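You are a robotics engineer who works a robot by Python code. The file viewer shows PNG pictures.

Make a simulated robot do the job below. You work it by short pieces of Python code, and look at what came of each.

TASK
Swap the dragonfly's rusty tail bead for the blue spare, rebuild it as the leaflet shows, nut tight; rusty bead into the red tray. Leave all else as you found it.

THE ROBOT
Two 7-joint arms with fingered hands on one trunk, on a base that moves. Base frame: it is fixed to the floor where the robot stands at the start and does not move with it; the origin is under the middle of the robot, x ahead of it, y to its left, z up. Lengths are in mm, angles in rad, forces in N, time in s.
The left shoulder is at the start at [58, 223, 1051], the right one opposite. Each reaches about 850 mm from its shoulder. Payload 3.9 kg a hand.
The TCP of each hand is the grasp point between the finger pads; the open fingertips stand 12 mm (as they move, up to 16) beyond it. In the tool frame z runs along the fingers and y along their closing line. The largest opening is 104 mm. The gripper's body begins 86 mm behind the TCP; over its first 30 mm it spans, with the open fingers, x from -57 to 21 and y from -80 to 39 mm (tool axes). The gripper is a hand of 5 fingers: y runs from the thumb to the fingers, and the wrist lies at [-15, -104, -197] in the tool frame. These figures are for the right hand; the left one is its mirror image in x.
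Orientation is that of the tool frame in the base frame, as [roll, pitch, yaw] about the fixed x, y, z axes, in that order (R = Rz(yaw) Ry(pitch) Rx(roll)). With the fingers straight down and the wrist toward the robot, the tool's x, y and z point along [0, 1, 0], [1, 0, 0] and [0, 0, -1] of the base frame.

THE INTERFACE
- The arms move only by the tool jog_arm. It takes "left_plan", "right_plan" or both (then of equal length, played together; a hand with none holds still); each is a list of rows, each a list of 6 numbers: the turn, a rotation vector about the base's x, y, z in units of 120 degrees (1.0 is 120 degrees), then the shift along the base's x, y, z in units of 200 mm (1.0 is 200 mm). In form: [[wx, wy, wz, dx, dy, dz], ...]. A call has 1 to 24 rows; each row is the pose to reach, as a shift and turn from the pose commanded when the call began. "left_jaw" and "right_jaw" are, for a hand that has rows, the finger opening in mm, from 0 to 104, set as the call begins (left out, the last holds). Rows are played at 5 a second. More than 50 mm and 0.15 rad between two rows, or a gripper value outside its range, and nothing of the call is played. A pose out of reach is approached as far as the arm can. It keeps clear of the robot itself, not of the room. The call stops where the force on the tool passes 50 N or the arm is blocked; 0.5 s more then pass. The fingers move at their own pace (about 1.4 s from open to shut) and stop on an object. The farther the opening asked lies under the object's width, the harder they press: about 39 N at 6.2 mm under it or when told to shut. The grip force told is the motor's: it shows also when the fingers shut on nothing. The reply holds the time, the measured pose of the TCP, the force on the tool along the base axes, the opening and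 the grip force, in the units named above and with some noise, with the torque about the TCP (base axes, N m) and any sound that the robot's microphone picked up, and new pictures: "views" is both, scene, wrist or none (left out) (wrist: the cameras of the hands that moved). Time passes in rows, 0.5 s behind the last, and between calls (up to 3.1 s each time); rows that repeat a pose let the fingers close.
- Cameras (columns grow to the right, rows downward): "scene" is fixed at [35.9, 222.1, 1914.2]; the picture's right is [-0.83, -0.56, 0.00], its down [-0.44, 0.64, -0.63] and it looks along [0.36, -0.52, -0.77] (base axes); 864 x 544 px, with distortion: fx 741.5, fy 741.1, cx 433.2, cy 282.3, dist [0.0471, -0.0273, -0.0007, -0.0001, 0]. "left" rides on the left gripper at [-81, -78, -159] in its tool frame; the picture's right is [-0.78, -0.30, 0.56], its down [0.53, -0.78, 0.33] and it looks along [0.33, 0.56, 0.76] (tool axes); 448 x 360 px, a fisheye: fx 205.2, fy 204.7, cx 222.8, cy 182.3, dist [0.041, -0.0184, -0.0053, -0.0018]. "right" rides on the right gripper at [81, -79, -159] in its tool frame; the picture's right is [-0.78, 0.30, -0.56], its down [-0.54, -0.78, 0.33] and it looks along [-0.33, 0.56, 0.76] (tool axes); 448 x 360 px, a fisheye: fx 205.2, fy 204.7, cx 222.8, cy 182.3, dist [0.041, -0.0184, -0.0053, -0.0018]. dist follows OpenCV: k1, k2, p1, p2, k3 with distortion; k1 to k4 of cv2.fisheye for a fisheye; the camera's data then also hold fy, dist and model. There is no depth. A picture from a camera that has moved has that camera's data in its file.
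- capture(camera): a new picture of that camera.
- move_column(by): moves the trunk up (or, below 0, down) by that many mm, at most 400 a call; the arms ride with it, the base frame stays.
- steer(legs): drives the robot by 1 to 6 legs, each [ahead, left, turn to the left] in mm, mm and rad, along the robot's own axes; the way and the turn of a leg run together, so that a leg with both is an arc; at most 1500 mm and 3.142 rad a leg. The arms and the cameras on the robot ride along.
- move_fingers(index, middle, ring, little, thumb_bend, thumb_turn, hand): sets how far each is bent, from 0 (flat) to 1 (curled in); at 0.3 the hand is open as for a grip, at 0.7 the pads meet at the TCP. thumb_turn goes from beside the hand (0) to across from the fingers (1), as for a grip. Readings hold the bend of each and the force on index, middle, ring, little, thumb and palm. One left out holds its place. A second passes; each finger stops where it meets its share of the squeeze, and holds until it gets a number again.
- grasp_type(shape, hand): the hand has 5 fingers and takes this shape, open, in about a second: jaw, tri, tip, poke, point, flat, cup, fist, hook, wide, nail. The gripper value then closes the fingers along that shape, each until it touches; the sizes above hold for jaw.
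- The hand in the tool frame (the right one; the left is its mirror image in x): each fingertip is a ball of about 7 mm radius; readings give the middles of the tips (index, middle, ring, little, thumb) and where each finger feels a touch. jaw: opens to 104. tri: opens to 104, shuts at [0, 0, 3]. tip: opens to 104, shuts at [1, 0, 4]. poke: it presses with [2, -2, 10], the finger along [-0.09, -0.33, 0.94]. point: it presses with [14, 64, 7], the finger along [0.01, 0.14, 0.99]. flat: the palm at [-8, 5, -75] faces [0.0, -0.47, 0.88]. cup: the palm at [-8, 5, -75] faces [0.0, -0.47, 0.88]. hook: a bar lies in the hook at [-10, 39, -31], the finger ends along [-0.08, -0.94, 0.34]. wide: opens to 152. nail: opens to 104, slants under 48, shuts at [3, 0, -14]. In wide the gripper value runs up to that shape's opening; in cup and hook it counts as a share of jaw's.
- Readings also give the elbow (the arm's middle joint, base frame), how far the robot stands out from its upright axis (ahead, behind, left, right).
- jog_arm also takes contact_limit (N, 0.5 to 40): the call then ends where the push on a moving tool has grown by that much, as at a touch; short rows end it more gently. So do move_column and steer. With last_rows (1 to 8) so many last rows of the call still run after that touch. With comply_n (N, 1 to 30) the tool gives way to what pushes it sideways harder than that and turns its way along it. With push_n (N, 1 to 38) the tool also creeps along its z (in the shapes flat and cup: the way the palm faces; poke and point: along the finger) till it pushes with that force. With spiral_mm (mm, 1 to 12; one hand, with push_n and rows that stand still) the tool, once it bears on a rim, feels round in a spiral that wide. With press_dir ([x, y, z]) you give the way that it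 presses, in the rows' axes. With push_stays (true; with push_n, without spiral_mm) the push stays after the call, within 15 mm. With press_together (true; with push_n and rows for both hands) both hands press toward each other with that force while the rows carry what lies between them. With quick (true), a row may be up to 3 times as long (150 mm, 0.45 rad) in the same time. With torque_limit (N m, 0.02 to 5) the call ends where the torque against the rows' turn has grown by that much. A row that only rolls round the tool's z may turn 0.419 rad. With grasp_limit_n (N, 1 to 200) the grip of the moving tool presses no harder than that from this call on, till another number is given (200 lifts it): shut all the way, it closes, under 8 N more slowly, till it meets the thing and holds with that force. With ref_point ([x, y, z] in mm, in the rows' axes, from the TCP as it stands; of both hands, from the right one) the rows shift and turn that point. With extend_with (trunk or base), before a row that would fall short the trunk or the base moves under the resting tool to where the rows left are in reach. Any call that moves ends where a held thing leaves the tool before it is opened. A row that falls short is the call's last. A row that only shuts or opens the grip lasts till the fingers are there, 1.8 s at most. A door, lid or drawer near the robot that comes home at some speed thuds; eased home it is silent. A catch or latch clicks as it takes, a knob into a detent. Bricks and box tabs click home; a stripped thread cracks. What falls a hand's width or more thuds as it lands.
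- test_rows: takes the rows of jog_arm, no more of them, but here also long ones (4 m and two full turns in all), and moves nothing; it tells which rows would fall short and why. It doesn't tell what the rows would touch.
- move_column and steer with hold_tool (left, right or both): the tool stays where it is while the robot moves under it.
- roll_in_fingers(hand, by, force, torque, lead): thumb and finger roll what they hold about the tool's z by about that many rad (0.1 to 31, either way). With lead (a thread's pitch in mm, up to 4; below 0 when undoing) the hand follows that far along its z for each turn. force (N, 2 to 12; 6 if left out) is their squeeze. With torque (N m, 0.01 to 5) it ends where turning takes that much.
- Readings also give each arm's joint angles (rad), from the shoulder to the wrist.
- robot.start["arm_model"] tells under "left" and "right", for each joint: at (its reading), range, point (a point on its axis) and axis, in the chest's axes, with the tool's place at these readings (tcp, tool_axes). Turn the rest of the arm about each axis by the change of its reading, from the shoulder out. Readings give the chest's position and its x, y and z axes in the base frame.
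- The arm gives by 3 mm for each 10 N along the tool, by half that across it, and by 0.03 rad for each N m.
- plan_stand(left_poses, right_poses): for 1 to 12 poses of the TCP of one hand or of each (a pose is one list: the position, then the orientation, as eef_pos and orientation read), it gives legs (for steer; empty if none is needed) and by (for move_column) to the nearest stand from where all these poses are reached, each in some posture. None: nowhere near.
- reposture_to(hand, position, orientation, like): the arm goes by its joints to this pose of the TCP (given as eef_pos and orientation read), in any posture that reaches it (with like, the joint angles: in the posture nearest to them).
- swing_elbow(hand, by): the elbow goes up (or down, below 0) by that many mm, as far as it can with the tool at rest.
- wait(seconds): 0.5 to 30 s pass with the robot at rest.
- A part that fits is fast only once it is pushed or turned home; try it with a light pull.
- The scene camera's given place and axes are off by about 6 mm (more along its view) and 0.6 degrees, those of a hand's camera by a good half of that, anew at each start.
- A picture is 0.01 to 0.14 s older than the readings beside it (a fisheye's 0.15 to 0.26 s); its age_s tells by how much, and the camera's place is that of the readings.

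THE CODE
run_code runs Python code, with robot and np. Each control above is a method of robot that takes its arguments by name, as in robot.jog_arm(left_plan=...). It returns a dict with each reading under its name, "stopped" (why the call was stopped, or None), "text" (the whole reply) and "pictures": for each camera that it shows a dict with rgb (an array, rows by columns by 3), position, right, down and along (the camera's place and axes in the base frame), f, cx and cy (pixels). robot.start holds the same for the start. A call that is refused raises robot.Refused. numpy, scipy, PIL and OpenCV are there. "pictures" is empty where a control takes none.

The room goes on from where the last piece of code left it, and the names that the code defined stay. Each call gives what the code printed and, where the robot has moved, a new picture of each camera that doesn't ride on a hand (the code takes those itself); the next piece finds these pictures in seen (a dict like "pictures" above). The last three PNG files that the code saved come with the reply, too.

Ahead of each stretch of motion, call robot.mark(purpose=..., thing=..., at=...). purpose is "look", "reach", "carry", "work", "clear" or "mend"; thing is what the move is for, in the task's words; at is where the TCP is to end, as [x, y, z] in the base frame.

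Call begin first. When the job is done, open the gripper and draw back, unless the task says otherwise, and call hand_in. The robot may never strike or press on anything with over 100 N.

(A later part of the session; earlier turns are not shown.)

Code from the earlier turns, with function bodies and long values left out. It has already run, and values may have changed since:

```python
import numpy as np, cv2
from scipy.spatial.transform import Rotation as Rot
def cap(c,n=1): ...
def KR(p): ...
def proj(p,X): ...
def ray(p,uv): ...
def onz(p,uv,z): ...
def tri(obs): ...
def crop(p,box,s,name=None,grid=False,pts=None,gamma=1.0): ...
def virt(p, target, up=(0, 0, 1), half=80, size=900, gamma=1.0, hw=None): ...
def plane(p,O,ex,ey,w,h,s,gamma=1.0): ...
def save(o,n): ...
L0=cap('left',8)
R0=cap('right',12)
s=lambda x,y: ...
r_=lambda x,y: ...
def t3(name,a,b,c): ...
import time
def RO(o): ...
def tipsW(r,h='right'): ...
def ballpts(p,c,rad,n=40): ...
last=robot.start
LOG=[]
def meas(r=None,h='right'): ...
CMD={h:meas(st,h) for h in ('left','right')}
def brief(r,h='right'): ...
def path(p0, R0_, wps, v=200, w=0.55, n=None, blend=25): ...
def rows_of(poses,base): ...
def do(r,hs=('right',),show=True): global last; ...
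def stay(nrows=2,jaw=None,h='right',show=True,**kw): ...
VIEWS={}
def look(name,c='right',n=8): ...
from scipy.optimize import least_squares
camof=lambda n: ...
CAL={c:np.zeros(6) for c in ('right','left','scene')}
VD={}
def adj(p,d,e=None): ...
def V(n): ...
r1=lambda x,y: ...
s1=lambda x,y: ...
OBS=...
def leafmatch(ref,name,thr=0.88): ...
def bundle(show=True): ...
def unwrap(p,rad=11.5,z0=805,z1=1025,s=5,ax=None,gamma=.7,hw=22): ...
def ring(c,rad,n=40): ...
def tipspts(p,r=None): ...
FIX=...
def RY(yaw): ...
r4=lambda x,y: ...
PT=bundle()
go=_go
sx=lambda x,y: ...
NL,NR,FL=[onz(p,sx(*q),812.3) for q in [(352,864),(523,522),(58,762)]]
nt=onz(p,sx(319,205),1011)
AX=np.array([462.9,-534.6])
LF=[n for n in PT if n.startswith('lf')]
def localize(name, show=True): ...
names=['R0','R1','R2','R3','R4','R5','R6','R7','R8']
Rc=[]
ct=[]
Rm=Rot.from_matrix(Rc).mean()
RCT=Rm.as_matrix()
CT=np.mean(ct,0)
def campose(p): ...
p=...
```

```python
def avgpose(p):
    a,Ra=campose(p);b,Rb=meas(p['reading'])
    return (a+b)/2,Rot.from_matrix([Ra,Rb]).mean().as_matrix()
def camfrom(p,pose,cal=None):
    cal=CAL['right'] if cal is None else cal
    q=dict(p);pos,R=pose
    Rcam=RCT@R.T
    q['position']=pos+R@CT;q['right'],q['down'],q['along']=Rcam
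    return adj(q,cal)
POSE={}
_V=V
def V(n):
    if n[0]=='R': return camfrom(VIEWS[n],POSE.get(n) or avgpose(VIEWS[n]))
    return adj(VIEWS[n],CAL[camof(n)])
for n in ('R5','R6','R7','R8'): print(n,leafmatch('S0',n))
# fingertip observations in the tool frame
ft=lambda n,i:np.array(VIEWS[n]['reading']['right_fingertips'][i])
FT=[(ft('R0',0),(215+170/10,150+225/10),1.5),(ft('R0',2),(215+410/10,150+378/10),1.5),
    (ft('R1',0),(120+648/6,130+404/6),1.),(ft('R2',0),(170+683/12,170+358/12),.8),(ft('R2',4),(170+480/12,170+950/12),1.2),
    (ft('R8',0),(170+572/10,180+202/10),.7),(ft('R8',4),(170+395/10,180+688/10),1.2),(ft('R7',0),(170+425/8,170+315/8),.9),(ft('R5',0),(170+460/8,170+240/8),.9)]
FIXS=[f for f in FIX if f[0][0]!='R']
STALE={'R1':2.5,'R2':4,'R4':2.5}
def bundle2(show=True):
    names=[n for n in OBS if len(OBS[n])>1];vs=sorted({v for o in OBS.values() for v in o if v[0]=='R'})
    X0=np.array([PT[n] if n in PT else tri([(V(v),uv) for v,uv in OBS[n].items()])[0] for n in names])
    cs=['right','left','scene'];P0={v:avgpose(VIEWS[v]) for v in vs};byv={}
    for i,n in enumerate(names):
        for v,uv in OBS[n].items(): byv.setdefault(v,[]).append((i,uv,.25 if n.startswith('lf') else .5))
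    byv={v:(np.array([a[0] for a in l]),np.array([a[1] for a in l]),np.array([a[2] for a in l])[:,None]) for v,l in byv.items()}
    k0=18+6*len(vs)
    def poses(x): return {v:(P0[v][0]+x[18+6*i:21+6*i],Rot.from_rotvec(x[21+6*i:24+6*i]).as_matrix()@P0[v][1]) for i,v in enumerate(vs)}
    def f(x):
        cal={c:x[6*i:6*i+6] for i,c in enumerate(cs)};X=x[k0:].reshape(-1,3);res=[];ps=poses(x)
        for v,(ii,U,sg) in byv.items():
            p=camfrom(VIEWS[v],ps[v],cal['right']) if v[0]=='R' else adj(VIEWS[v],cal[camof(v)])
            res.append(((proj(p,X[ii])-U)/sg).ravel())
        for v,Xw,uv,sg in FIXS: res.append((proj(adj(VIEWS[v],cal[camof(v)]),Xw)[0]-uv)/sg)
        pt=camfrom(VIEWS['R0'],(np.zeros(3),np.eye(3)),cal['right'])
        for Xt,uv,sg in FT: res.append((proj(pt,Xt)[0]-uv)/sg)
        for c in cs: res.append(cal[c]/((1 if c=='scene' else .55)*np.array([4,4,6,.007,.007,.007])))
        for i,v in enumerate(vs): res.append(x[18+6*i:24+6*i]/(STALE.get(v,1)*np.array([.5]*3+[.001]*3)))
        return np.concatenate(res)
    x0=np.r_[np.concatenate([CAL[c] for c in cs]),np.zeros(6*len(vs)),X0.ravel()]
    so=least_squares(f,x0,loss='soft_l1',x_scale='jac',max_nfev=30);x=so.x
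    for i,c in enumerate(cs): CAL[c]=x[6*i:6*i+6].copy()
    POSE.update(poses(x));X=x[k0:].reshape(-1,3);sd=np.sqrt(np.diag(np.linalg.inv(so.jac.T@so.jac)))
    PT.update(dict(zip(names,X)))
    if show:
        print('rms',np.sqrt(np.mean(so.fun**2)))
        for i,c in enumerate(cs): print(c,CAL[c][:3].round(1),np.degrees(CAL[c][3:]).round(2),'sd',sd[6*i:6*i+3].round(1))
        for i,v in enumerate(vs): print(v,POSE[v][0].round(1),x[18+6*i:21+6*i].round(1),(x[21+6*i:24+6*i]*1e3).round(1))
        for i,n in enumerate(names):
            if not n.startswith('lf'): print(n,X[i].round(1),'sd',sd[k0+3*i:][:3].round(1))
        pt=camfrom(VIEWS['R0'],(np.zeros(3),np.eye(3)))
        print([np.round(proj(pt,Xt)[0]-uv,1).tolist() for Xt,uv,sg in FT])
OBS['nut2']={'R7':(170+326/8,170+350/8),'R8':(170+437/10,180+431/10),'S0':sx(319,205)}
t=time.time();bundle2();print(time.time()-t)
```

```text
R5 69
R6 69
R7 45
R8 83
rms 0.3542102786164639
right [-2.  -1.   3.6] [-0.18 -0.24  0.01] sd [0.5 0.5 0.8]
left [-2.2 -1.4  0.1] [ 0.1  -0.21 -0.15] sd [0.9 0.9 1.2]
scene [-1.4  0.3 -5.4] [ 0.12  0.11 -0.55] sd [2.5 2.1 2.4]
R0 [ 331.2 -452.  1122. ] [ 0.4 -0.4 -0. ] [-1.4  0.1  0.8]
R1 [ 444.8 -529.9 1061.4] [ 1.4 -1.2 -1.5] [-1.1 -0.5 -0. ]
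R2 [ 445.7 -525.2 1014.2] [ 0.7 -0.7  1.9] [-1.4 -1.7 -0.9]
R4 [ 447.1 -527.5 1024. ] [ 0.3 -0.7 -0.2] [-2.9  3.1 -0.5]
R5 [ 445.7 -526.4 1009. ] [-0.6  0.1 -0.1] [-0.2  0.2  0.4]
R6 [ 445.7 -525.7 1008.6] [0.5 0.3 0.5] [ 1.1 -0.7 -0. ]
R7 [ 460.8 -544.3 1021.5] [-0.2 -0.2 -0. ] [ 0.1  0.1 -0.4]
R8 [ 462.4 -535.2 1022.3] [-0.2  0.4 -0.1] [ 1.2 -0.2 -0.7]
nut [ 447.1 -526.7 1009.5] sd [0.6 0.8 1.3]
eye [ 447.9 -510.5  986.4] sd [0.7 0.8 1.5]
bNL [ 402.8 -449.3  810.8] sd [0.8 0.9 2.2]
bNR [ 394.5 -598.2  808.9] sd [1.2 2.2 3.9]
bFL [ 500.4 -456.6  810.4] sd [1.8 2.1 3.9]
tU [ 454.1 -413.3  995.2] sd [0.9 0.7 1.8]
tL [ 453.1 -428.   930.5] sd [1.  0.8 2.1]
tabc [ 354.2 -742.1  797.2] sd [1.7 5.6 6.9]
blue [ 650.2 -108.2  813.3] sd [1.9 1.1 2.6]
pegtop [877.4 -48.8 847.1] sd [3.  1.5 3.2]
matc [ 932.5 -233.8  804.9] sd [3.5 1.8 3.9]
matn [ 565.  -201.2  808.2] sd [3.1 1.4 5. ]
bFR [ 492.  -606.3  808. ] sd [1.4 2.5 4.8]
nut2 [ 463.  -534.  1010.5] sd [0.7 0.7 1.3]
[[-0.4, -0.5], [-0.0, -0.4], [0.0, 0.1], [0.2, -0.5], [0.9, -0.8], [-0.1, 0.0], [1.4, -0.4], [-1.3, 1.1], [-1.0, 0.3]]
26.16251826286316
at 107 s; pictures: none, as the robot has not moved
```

```python
AX=np.array([463.0,-534.0])
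CMD['right']=(np.array([462.4,-535.2,1022.3]),POSE['R8'][1])
robot.mark(purpose='reach',thing='nut',at=[463,-534,1009.6])
go([(np.r_[AX,1018],RY(1.0)),(np.r_[AX,1009.6],RY(1.0))],jaw=33,v=40,hold=0)
robot.mark(purpose='work',thing='nut',at=[463,-534,1010])
r=stay(3,jaw=0,grasp_limit_n=9)
print(r.get('right_touch'),r.get('right_mean force'))
R9=look('R9')
def turn(yaw1,dz=0,step=.3,hold=0,show=True,**kw):
    p0,R0_=CMD['right'];y0=Rot.from_matrix(R0_).as_euler('xyz')[2]
    n=int(np.ceil(abs(yaw1-y0)/step+1))
    vel=np.minimum(1,np.minimum(np.arange(n)+.9,n-np.arange(n)-.2)/1.7);u=np.cumsum(vel)/vel.sum()
    poses=[(p0+[0,0,dz*a],Rot.from_rotvec([0,0,(yaw1-y0)*a]).as_matrix()@R0_) for a in u]
    poses+=[poses[-1]]*hold
    r=robot.jog_arm(right_plan=rows_of(poses,CMD['right']),**kw)
    if r['stopped']: CMD['right']=meas(r)
    else: CMD['right']=poses[-1]
    return do(r,show=show)
r=turn(1.5,dz=.08,step=.12,hold=3,torque_limit=.15)
print(r.get('right_touch'),r.get('right_mean force'))
R10=look('R10');S10=look('S10','scene')
save(np.hstack([crop(V(n),(170,180,260,270),8,gamma=.8) for n in ('R9','R10')]),'r0.png')
save(np.hstack([plane(V(n),(560,-400,812.3),(0,-1,0),(-1,0,0),270,220,3,.8) for n in ('S8','S10')]),'t.png')
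```

```text
t=108.5 stop=None pos=[ 463.  -533.4 1008.8] ori=[-3.14, -0.003, 0.998] F=[0.2, -0.7, -0.2] M=[0.03, 0.0, 0.01] gap=34.3 grip=0.0 ff=[0.1, 0.1, 0.0, 0.0, 0.1, 0.1]
   tips [0.0, 22.7, 3.8] [0.4, -23.9, 2.4] cmd [ 463.  -534.  1009.6] q [0.262, 2.012, 0.016, 1.745, 1.562, -1.136, 0.833]
   >> right joints allow a turn about the tool's z of: [2.269, -2.269]
t=110.1 stop=None pos=[ 463.  -533.1 1008.7] ori=[-3.14, -0.001, 0.998] F=[0.0, -0.3, 0.3] M=[0.0, -0.06, 0.04] gap=23.6 grip=9.2 ff=[7.3, 0.1, 0.0, 0.1, 7.8, 0.0]
   tips [0.9, 18.4, 3.8] [0.3, -17.5, 3.1] cmd [ 463.  -534.  1009.6] q [0.262, 2.012, 0.016, 1.747, 1.562, -1.136, 0.833]
   >> right joints allow a turn about the tool's z of: [2.269, -2.269]
[[0.5, 14.0, 5.1], None, None, None, [0.4, -12.6, 3.3]] [-0.13, 0.11, 0.02]
t=113.0 stop=None pos=[ 463.5 -533.2 1010.1] ori=[-3.141, 0.002, 1.488] F=[-0.1, 1.0, -1.5] M=[0.02, -0.04, -0.15] gap=21.1 grip=8.8 ff=[7.5, 0.0, 0.0, 0.0, 8.1, 0.0]
   tips [0.0, 16.5, 3.6] [2.1, -17.8, 3.5] cmd [ 463.  -534.  1009.7] q [0.351, 1.836, 0.056, 1.63, 1.745, -1.154, 0.168]
   >> right joints allow a turn about the tool's z of: [2.793, -1.745]
[[1.3, 13.3, 4.2], None, None, None, [1.1, -11.0, 3.1]] [-0.58, 0.65, 0.15]
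at 113 s; pictures: scene, r0.png, t.png
```

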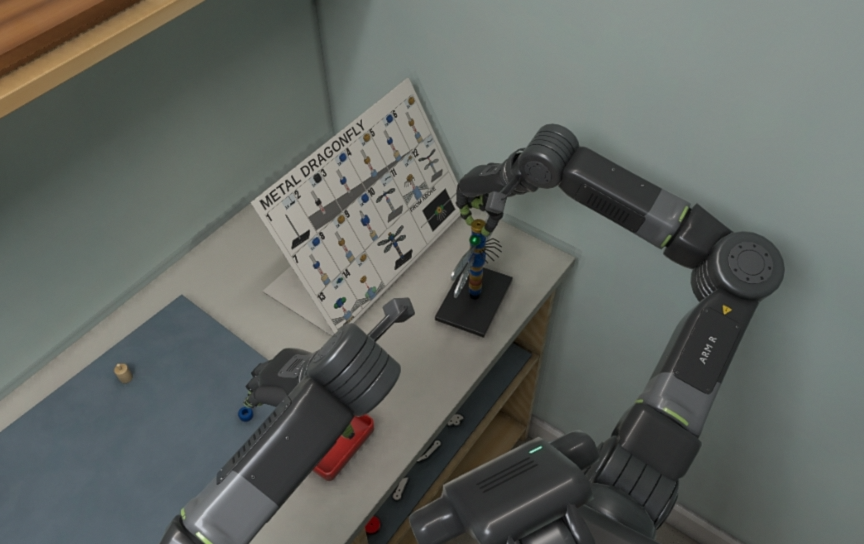

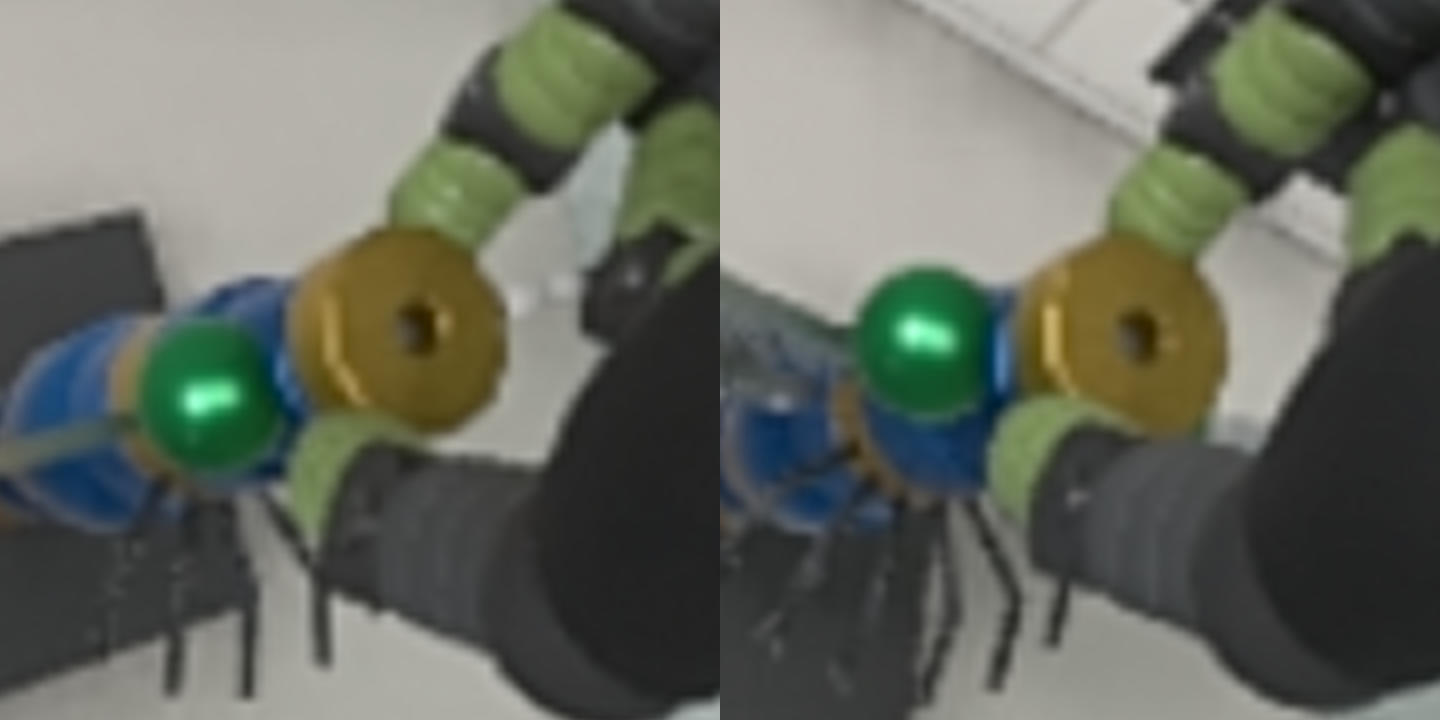

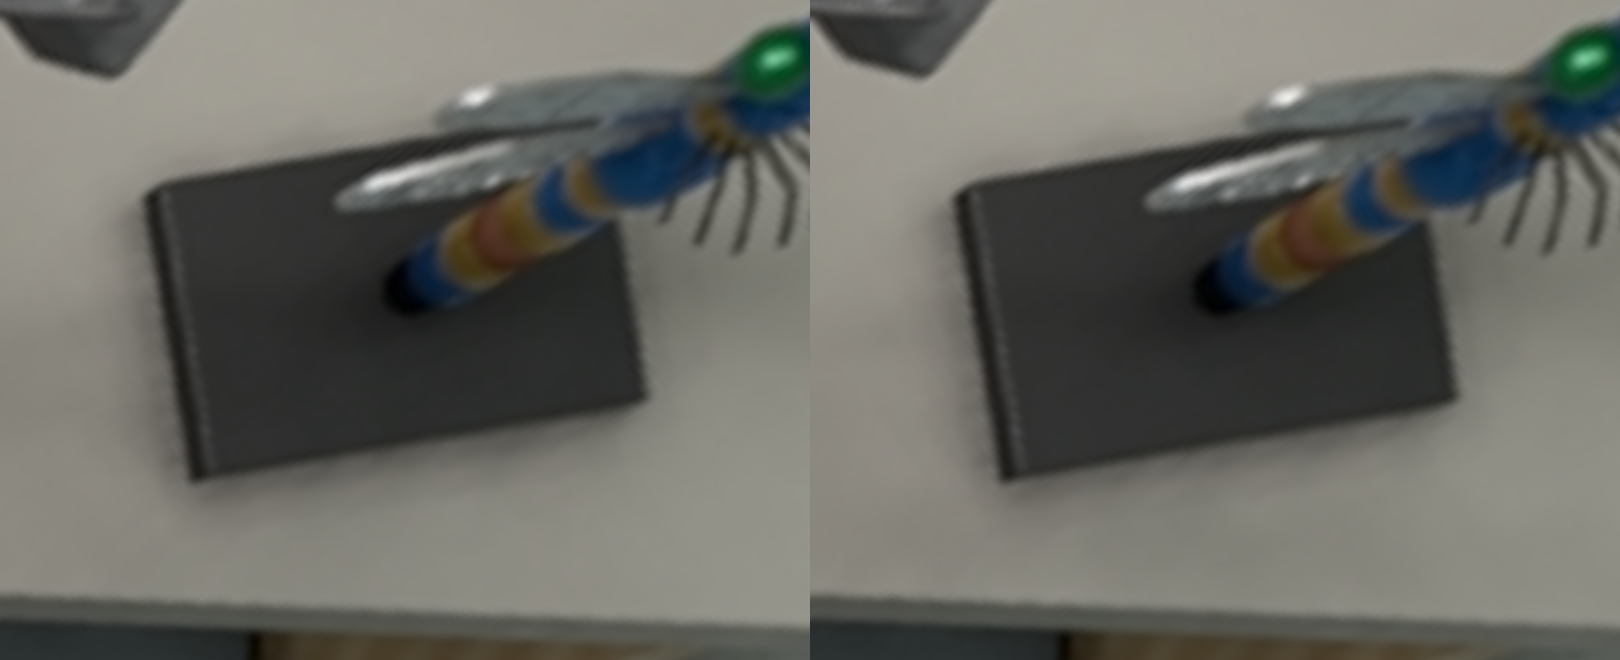

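```python
r=stay(3,jaw=0,grasp_limit_n=26)
print(r.get('right_touch'),r.get('right_mean force'))
R11=look('R11')
r=turn(1.75,dz=0,step=.06,hold=2,push_n=7)
print(r.get('right_touch'),r.get('right_mean force'))
R12=look('R12');S12=look('S12','scene')
save(np.hstack([crop(V(n),(170,180,260,270),8,gamma=.8) for n in ('R11','R12')]),'r0.png')
save(np.hstack([plane(V(n),(560,-400,812.3),(0,-1,0),(-1,0,0),270,220,3,.8) for n in ('S10','S12')]),'t.png')
```

```text
t=113.9 stop=None pos=[ 463.6 -533.2 1010.1] ori=[3.141, 0.002, 1.488] F=[-1.2, 0.7, 0.1] M=[-0.01, -0.03, -0.16] gap=18.4 grip=25.9 ff=[23.6, 0.1, 0.0, 0.0, 24.3, 0.1]
   tips [0.1, 16.0, 2.5] [0.8, -15.2, 3.0] cmd [ 463.  -534.  1009.7] q [0.351, 1.836, 0.056, 1.632, 1.744, -1.154, 0.169]
   >> right joints allow a turn about the tool's z of: [2.793, -1.745]
[[1.0, 12.6, 3.0], None, None, None, [0.3, -11.5, 3.0]] [-0.54, 0.8, -0.41]
t=115.7 stop=None pos=[ 462.4 -534.1 1009.1] ori=[3.134, 0.007, 1.732] F=[-2.1, 1.0, 7.6] M=[-0.02, 0.0, -0.24] gap=18.4 grip=26.5 ff=[25.5, 0.0, 0.1, 0.1, 27.4, 0.0]
   tips [-0.3, 16.8, 2.5] [1.1, -15.9, 2.9] cmd [ 463.  -534.  1009.7] q [0.286, 1.785, 0.145, 1.539, 1.881, -1.19, -0.171]
   >> right joints allow a turn about the tool's z of: [2.967, -1.571]
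[[1.3, 12.8, 2.4], None, None, None, [1.1, -10.7, 2.5]] [-1.84, 1.01, 6.93]
at 116 s; pictures: scene, r0.png, t.png
```

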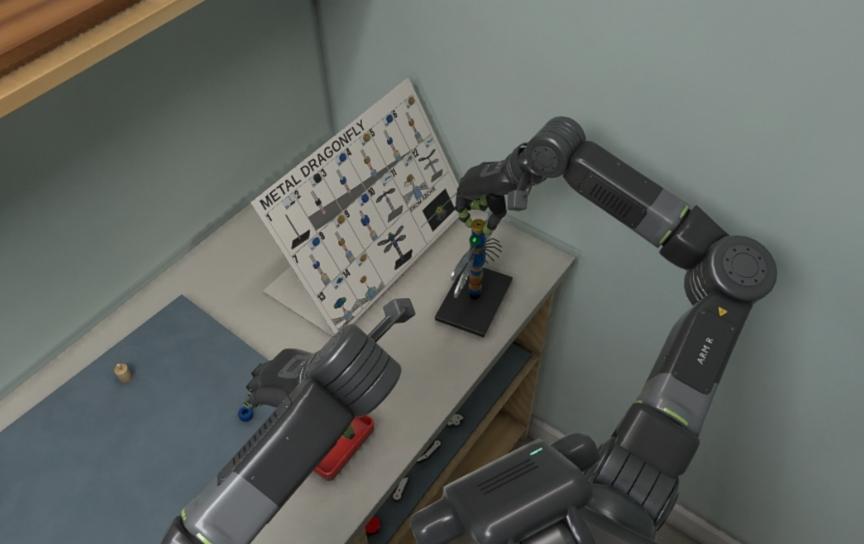

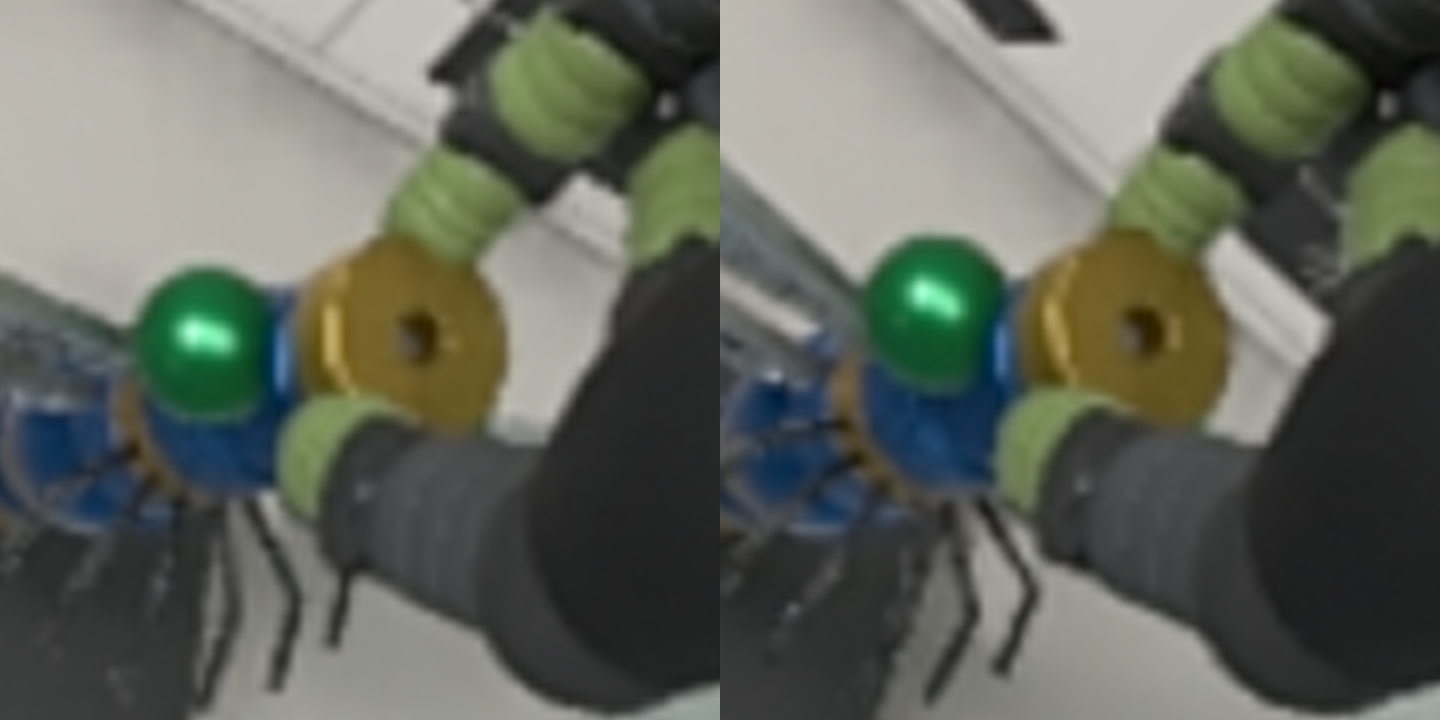

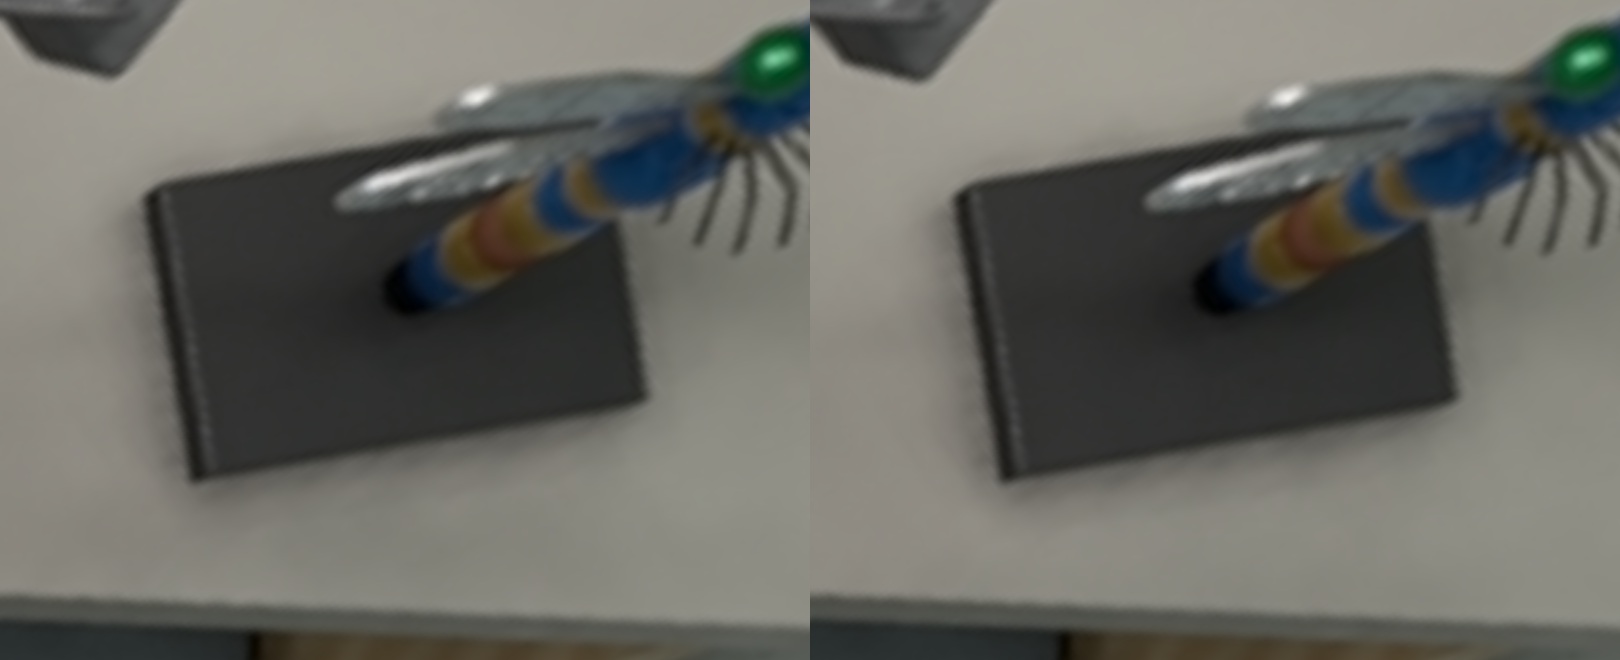

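```python
r=turn(2.3,dz=0,step=.11,hold=2,push_n=6)
print(r.get('right_touch'),r.get('right_mean force'),r['stands out'])
R13=look('R13');S13=look('S13','scene')
save(np.hstack([crop(V(n),(170,180,260,270),8,gamma=.8) for n in ('R12','R13')]),'r0.png')
save(np.hstack([plane(V(n),(560,-400,812.3),(0,-1,0),(-1,0,0),270,220,3,.8) for n in ('S12','S13')]),'t.png')
```

```text
t=117.5 stop=None pos=[ 463.8 -532.7 1007.9] ori=[3.131, -0.001, 2.295] F=[-0.7, -0.2, 7.8] M=[-0.06, 0.02, 0.06] gap=18.8 grip=25.8 ff=[26.4, 0.1, 0.0, 0.0, 27.1, 0.0]
   tips [3.3, 15.2, 3.0] [-2.9, -16.7, 1.9] cmd [ 463.  -534.  1009.7] q [-0.124, 1.88, 0.405, 1.236, 2.342, -1.356, -0.939]
   >> right joints allow a turn about the tool's z of: [3.665, -0.873]
[[2.5, 11.9, 2.3], None, None, None, [-2.0, -11.7, 2.4]] [-2.15, 1.34, 7.1] [521.0, 425.0, 286.0, 672.0]
at 118 s; pictures: scene, r0.png, t.png
```

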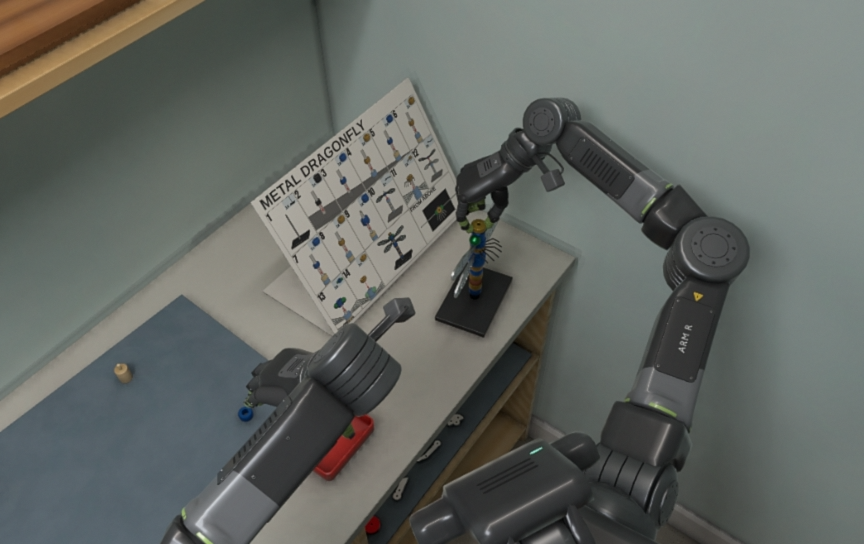

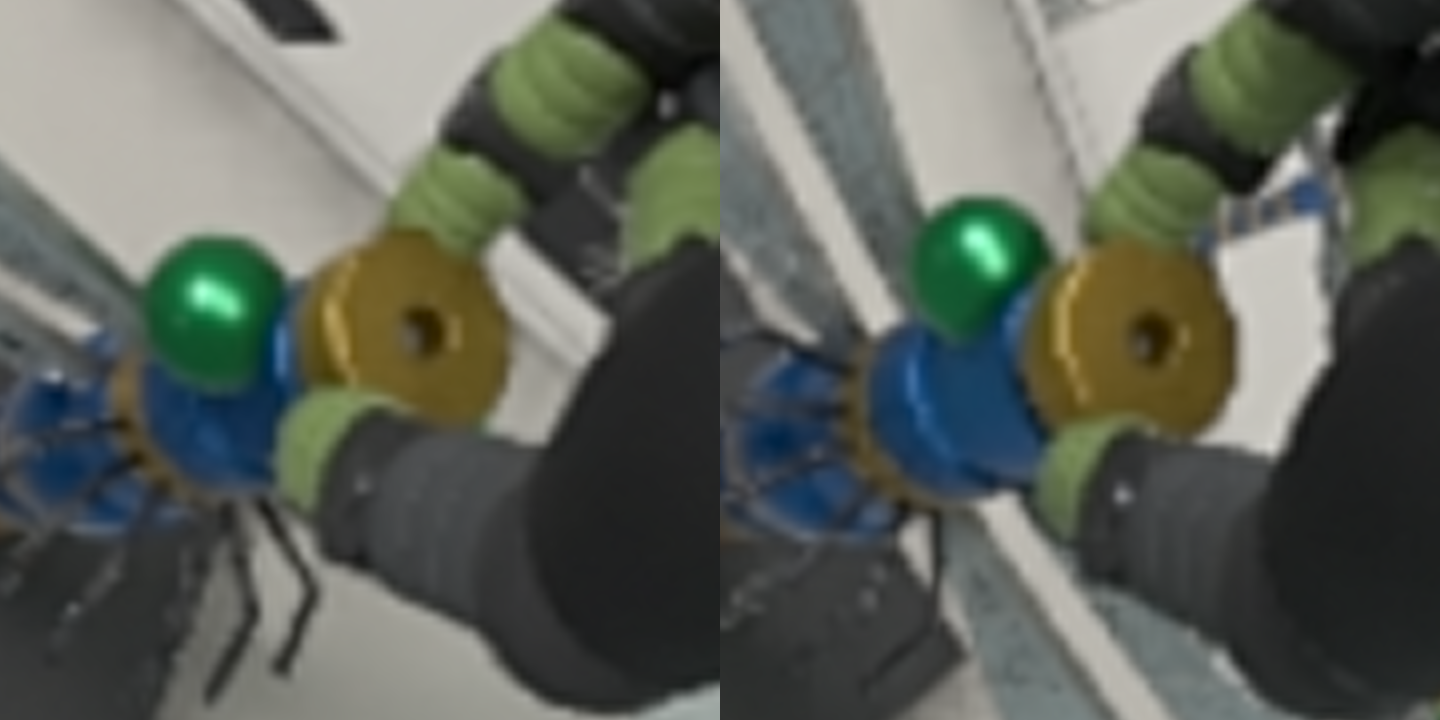

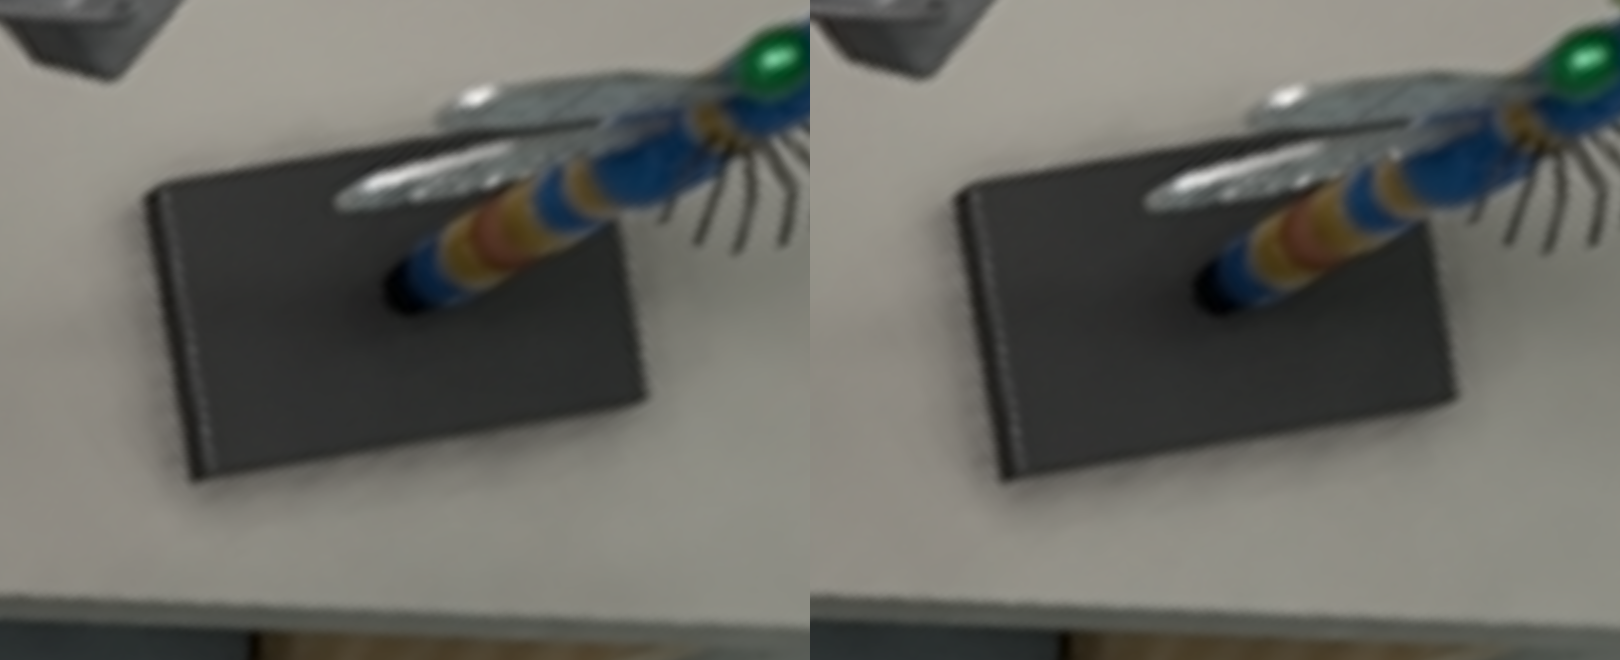

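```python
CMD['right']=(np.array([463.2,-533.6,1006.0]),RY(2.3))
poses=[(np.r_[AX,1010],RY(y)) for y in np.linspace(2.1,-0.8,14)]
print(robot.test_rows(right_plan=rows_of(poses,CMD['right']))['text'])
r=go([(np.r_[AX,1010],RY(2.3))],jaw=34,n=3,hold=0)
r=turn(-0.3,step=.36,hold=3)
print(r['right_elbow'],r['stands out'])
R14=look('R14')
def nutfit(n,z,uv): return onz(V(n),uv,z)
p=V('R14')
crop(p,(180,180,260,260),11,'r0.png',gamma=.8,pts=np.vstack([tipspts(p),proj(p,ring(np.r_[AX,1010.5],12.5)),proj(p,[np.r_[AX,1010.5]])]))
print(avgpose(R14)[0])
```

```text
every row is in reach
right fingertips at the last pose, as now bent (base frame): [[454.0, -547.0, 1005.0], [460.0, -526.0, 1067.0], [449.0, -513.0, 1073.0], [442.0, -503.0, 1078.0], [473.0, -520.0, 1006.0]]
t=118.6 stop=None pos=[ 463.  -533.5 1008.5] ori=[3.141, -0.003, 2.296] F=[-0.5, 0.1, 0.5] M=[0.0, -0.03, -0.03] gap=38.0 grip=0.1 ff=[0.0, 0.0, 0.0, 0.0, 0.1, 0.1]
   tips [0.8, 25.5, 3.7] [-1.0, -25.8, 2.6] cmd [ 463. -534. 1010.] q [-0.127, 1.885, 0.403, 1.23, 2.342, -1.361, -0.939]
   >> right joints allow a turn about the tool's z of: [3.491, -0.873]
t=121.3 stop=None pos=[ 463.9 -533.9 1007.8] ori=[3.14, 0.007, -0.308] F=[-0.5, 1.1, 0.7] M=[-0.02, 0.0, 0.03] gap=37.5 grip=0.0 ff=[0.0, 0.0, 0.1, 0.1, 0.1, 0.0]
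   tips [-0.2, 24.8, 4.0] [-1.0, -25.8, 2.6] cmd [ 463. -534. 1010.] q [-0.3, 2.363, 0.276, 1.471, 1.723, -1.667, 2.035]
   >> right joints allow a turn about the tool's z of: [0.873, -3.491]
[183.4, -447.7, 1253.7] [532.0, 423.0, 286.0, 584.0]
[ 463.43635571 -534.34210851 1008.17607853]
at 121 s; pictures: scene, r0.png
```

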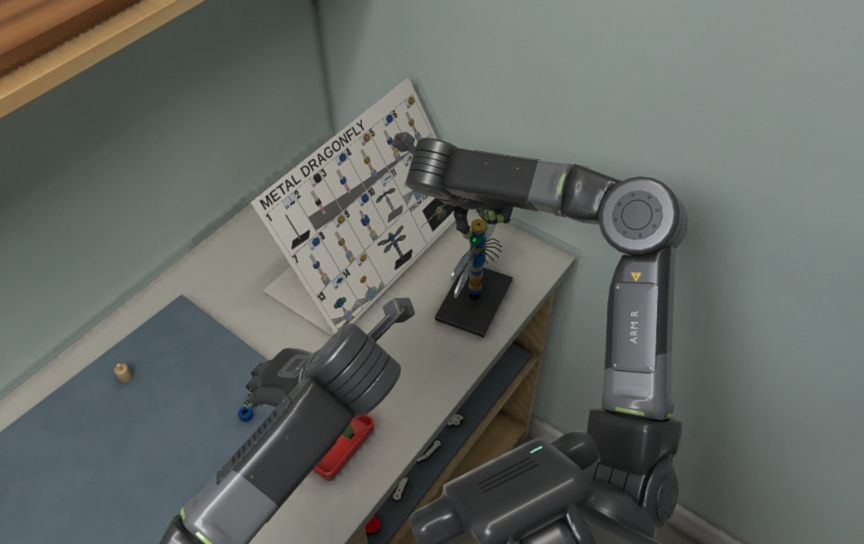

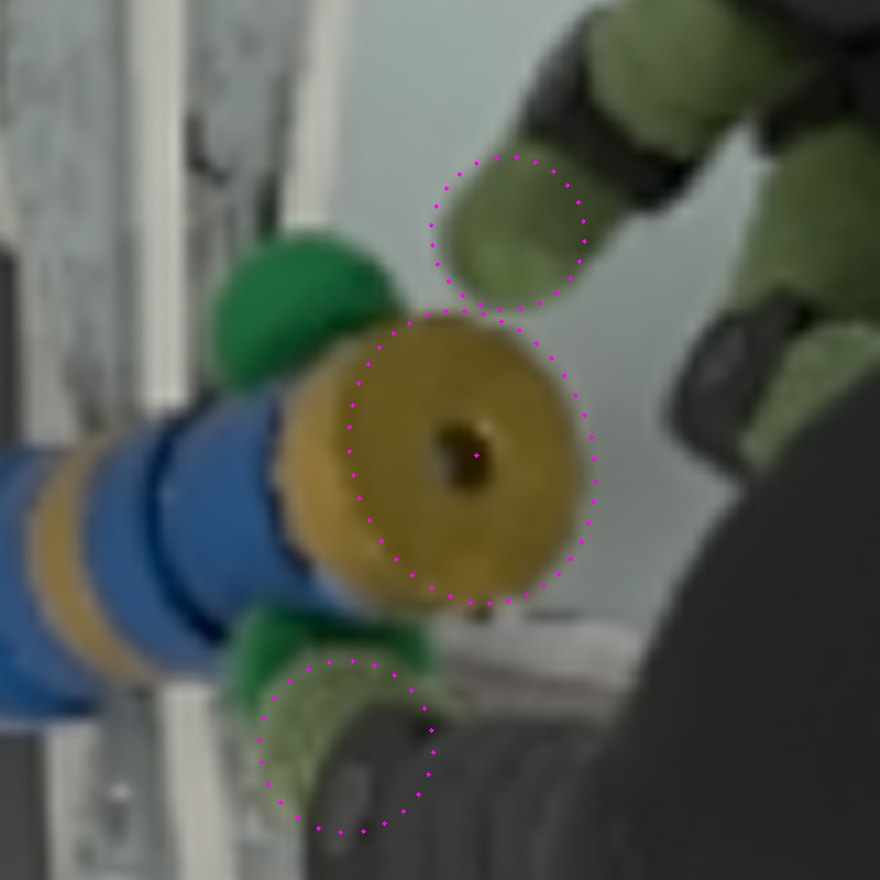

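```python
h14=(180+461/11,180+458/11)
obs=[(V('R14'),h14),(V('R13'),(170+(1150-720)/8,180+341/8)),(V('R12'),(170+421/8,180+334/8)),(V('R9'),(170+415/8,180+329/8)),(V('R8'),OBS['nut2']['R8']),(V('R7'),OBS['nut2']['R7'])]
print(tri(obs))
PTOOL=camfrom(R0,(np.zeros(3),np.eye(3)))
for n,uv in [('R14',h14),('R13',obs[1][1]),('R12',obs[2][1]),('R9',obs[3][1])]:
    print(n,[onz(PTOOL,uv,z).round(1) for z in (-3,-1.5,0)])
```

```text
(array([ 463.44597509, -534.47435642, 1009.17954329]), [array([ 0.2, -0.6]), array([-0.8, -0.4]), array([-0.3, -0.8]), array([ 1. , -0.3]), array([-0.4, -0.3]), array([-0.3,  0.5])])
R14 [array([ 1.1, -1.5, -3. ]), array([ 0.3, -0.7, -1.5]), array([-0.5,  0. ,  0. ])]
R13 [array([-1. , -1.4, -3. ]), array([-1.8, -0.6, -1.5]), array([-2.7,  0.1,  0. ])]
R12 [array([ 0.4, -1.2, -3. ]), array([-0.4, -0.4, -1.5]), array([-1.2,  0.3,  0. ])]
R9 [array([ 1.3, -1. , -3. ]), array([ 0.5, -0.3, -1.5]), array([-0.3,  0.5,  0. ])]
at 121 s; pictures: none, as the robot has not moved
```

```python
AX=np.array([463.4,-534.4])
CMD['right']=(np.array([463.3,-534.1,1008.2]),RY(-0.3))
def mini(r,tag=''):
    print(tag,f"t={r['time_s']} stop={r['stopped']} pos={r['right_eef_pos']} yaw={r['right_orientation'][2]} meanF={r.get('right_mean force')} M={r['right_moment']} gap={r['right_finger_gap']} ff={r['right_finger forces'][0]},{r['right_finger forces'][4]} tips={r['right_fingertips'][0]},{r['right_fingertips'][4]} cmdz={CMD['right'][0][2]:.1f}")
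    known=('time_s','left_','right_','trunk travel','robot x','stands out','chest ','right joints allow')
    for l in r['text'].split('\n'):
        if not l.startswith(known): print('   >>',l)
def holefit(name,guess=(221.5,221.5)):
    # centroid of the dark hole in the nut's top
    im=VIEWS[name]['f32'];R_=im[...,0]-im[...,2]
    x0,y0=int(round(guess[0]))-7,int(round(guess[1]))-7
    w=R_[y0:y0+15,x0:x0+15];bg=np.median(w);m=np.clip((bg-w)/bg,0,.55);m[m<.18]=0
    yy,xx=np.mgrid[:15,:15];m[(xx-7)**2+(yy-7)**2>42]=0
    return np.array([x0+(m*xx).sum()/m.sum(),y0+(m*yy).sum()/m.sum()])
print(holefit('R14'),h14)
robot.mark(purpose='work',thing='nut',at=[463,-534,1012])
mini(stay(2,jaw=0,grasp_limit_n=6,show=False),'shut')
mini(turn(2.3,dz=2.0,step=.36,hold=3,show=False),'turned')
look('R15');print(holefit('R15'))
save(np.hstack([crop(V(n),(170,180,260,270),8,gamma=.8) for n in ('R13','R15')]),'r0.png')
```

```text
[221.5315984  221.87494619] (221.9090909090909, 221.63636363636363)
shut t=122.8 stop=None pos=[463.9, -534.1, 1008.0] yaw=-0.307 meanF=[-0.15, -0.27, 0.16] M=[-0.01, -0.01, 0.04] gap=21.5 ff=5.6,4.8 tips=[-0.1, 17.3, 3.5],[0.6, -18.0, 3.3] cmdz=1008.2
turned t=125.4 stop=None pos=[463.1, -534.3, 1009.1] yaw=2.297 meanF=[-0.83, -0.54, -1.38] M=[0.0, 0.01, -0.02] gap=20.2 ff=4.3,5.3 tips=[0.0, 17.0, 4.2],[0.8, -17.7, 2.7] cmdz=1010.2
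[222.1852988  222.12819874]
at 125 s; pictures: scene, r0.png
```

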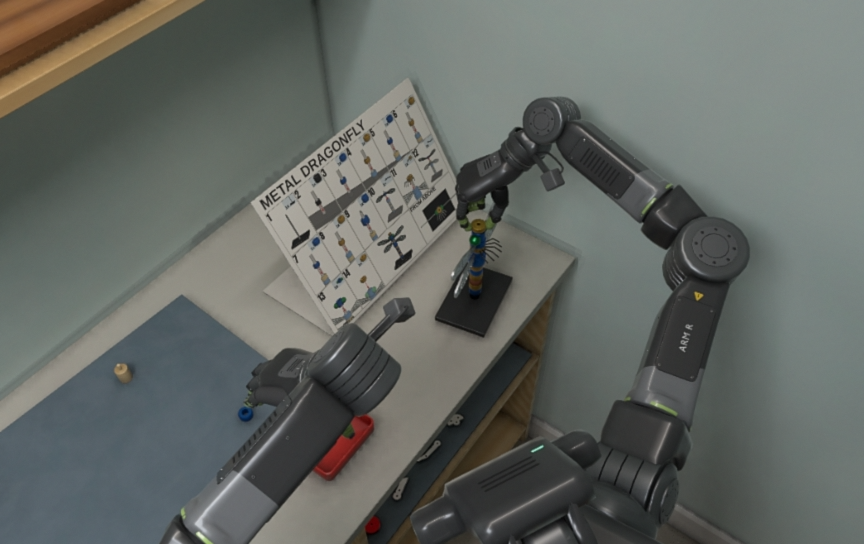

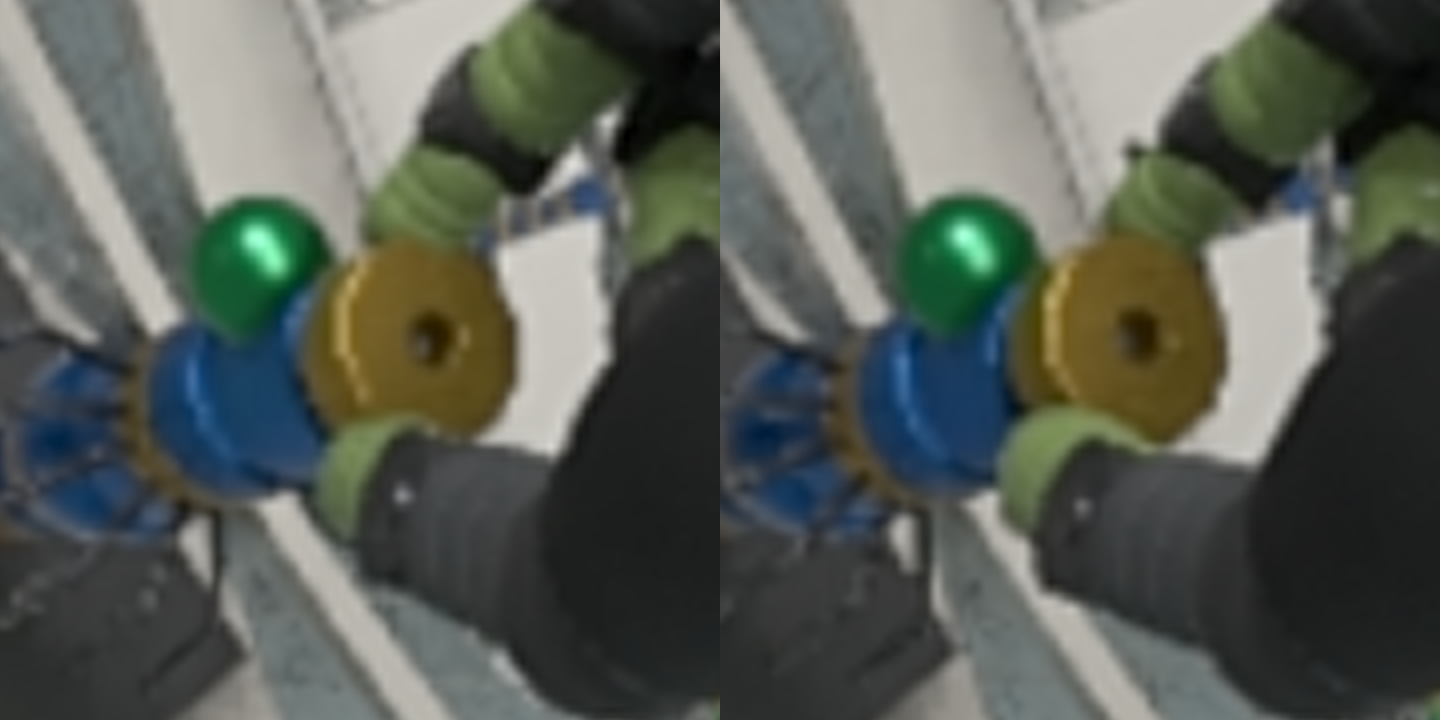

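```python
def stroke(yaw1,z1,jaw,step=.38,hold=0,pre=1,xy=None,**kw):
    p0,R0_=CMD['right'];y0=Rot.from_matrix(R0_).as_euler('xyz')[2]
    n=int(np.ceil(abs(yaw1-y0)/step+1))
    vel=np.minimum(1,np.minimum(np.arange(n)+.9,n-np.arange(n)-.2)/1.7);u=np.cumsum(vel)/vel.sum()
    p1=np.r_[p0[:2] if xy is None else xy,z1]
    poses=[(p0,R0_)]*pre+[(p0+(p1-p0)*a,Rot.from_rotvec([0,0,(yaw1-y0)*a]).as_matrix()@R0_) for a in u]
    poses+=[poses[-1]]*hold
    r=robot.jog_arm(right_plan=rows_of(poses,CMD['right']),right_jaw=jaw,**kw)
    CMD['right']=meas(r) if r['stopped'] else poses[-1]
    return do(r,show=False)
zg=1008.2;nst=1;HL=[]
def undo(k,rise=.36):
    global zg,nst
    for i in range(k):
        zg+=rise
        r=stroke(-0.3,zg,32,hold=1)
        look('Ra',n=4);ha=holefit('Ra')
        r=stroke(2.3,zg+2.3,0,hold=3,grasp_limit_n=6);nst+=1
        look('Rb%d'%nst,n=4);hb=holefit('Rb%d'%nst);HL.append((nst,zg,ha,hb))
        mini(r,f'#{nst} {ha.round(1)} {hb.round(1)}')
        if r['stopped'] or r['right_mean force'][2]>-.8 or r['right_finger_gap']<15: print('check');break
undo(3)
save(np.hstack([crop(V(n),(170,180,260,270),8,gamma=.8) for n in ('R15','Rb%d'%nst)]),'r0.png')
```

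```text
#2 [222.  221.9] [221.6 222. ] t=131.6 stop=None pos=[464.1, -533.0, 1010.8] yaw=2.293 meanF=[0.4, -0.42, -2.7] M=[0.03, -0.01, -0.03] gap=18.8 ff=4.9,5.2 tips=[0.2, 16.7, 3.9],[1.0, -18.4, 2.3] cmdz=1010.9
#3 [223.  221.4] [220.8 222.2] t=138.0 stop=None pos=[463.7, -534.1, 1012.5] yaw=2.299 meanF=[1.18, 1.04, -3.24] M=[0.0, -0.02, -0.02] gap=20.4 ff=5.7,4.1 tips=[1.4, 15.9, 3.5],[-0.1, -17.6, 2.4] cmdz=1011.2
#4 [222.7 222. ] [221.8 222.2] t=144.3 stop=None pos=[463.8, -533.1, 1010.2] yaw=2.296 meanF=[-0.51, -0.09, -1.65] M=[0.01, 0.0, -0.03] gap=20.6 ff=4.2,4.5 tips=[0.0, 16.7, 3.9],[-0.2, -17.5, 2.9] cmdz=1011.6
at 144 s; pictures: scene, r0.png
```

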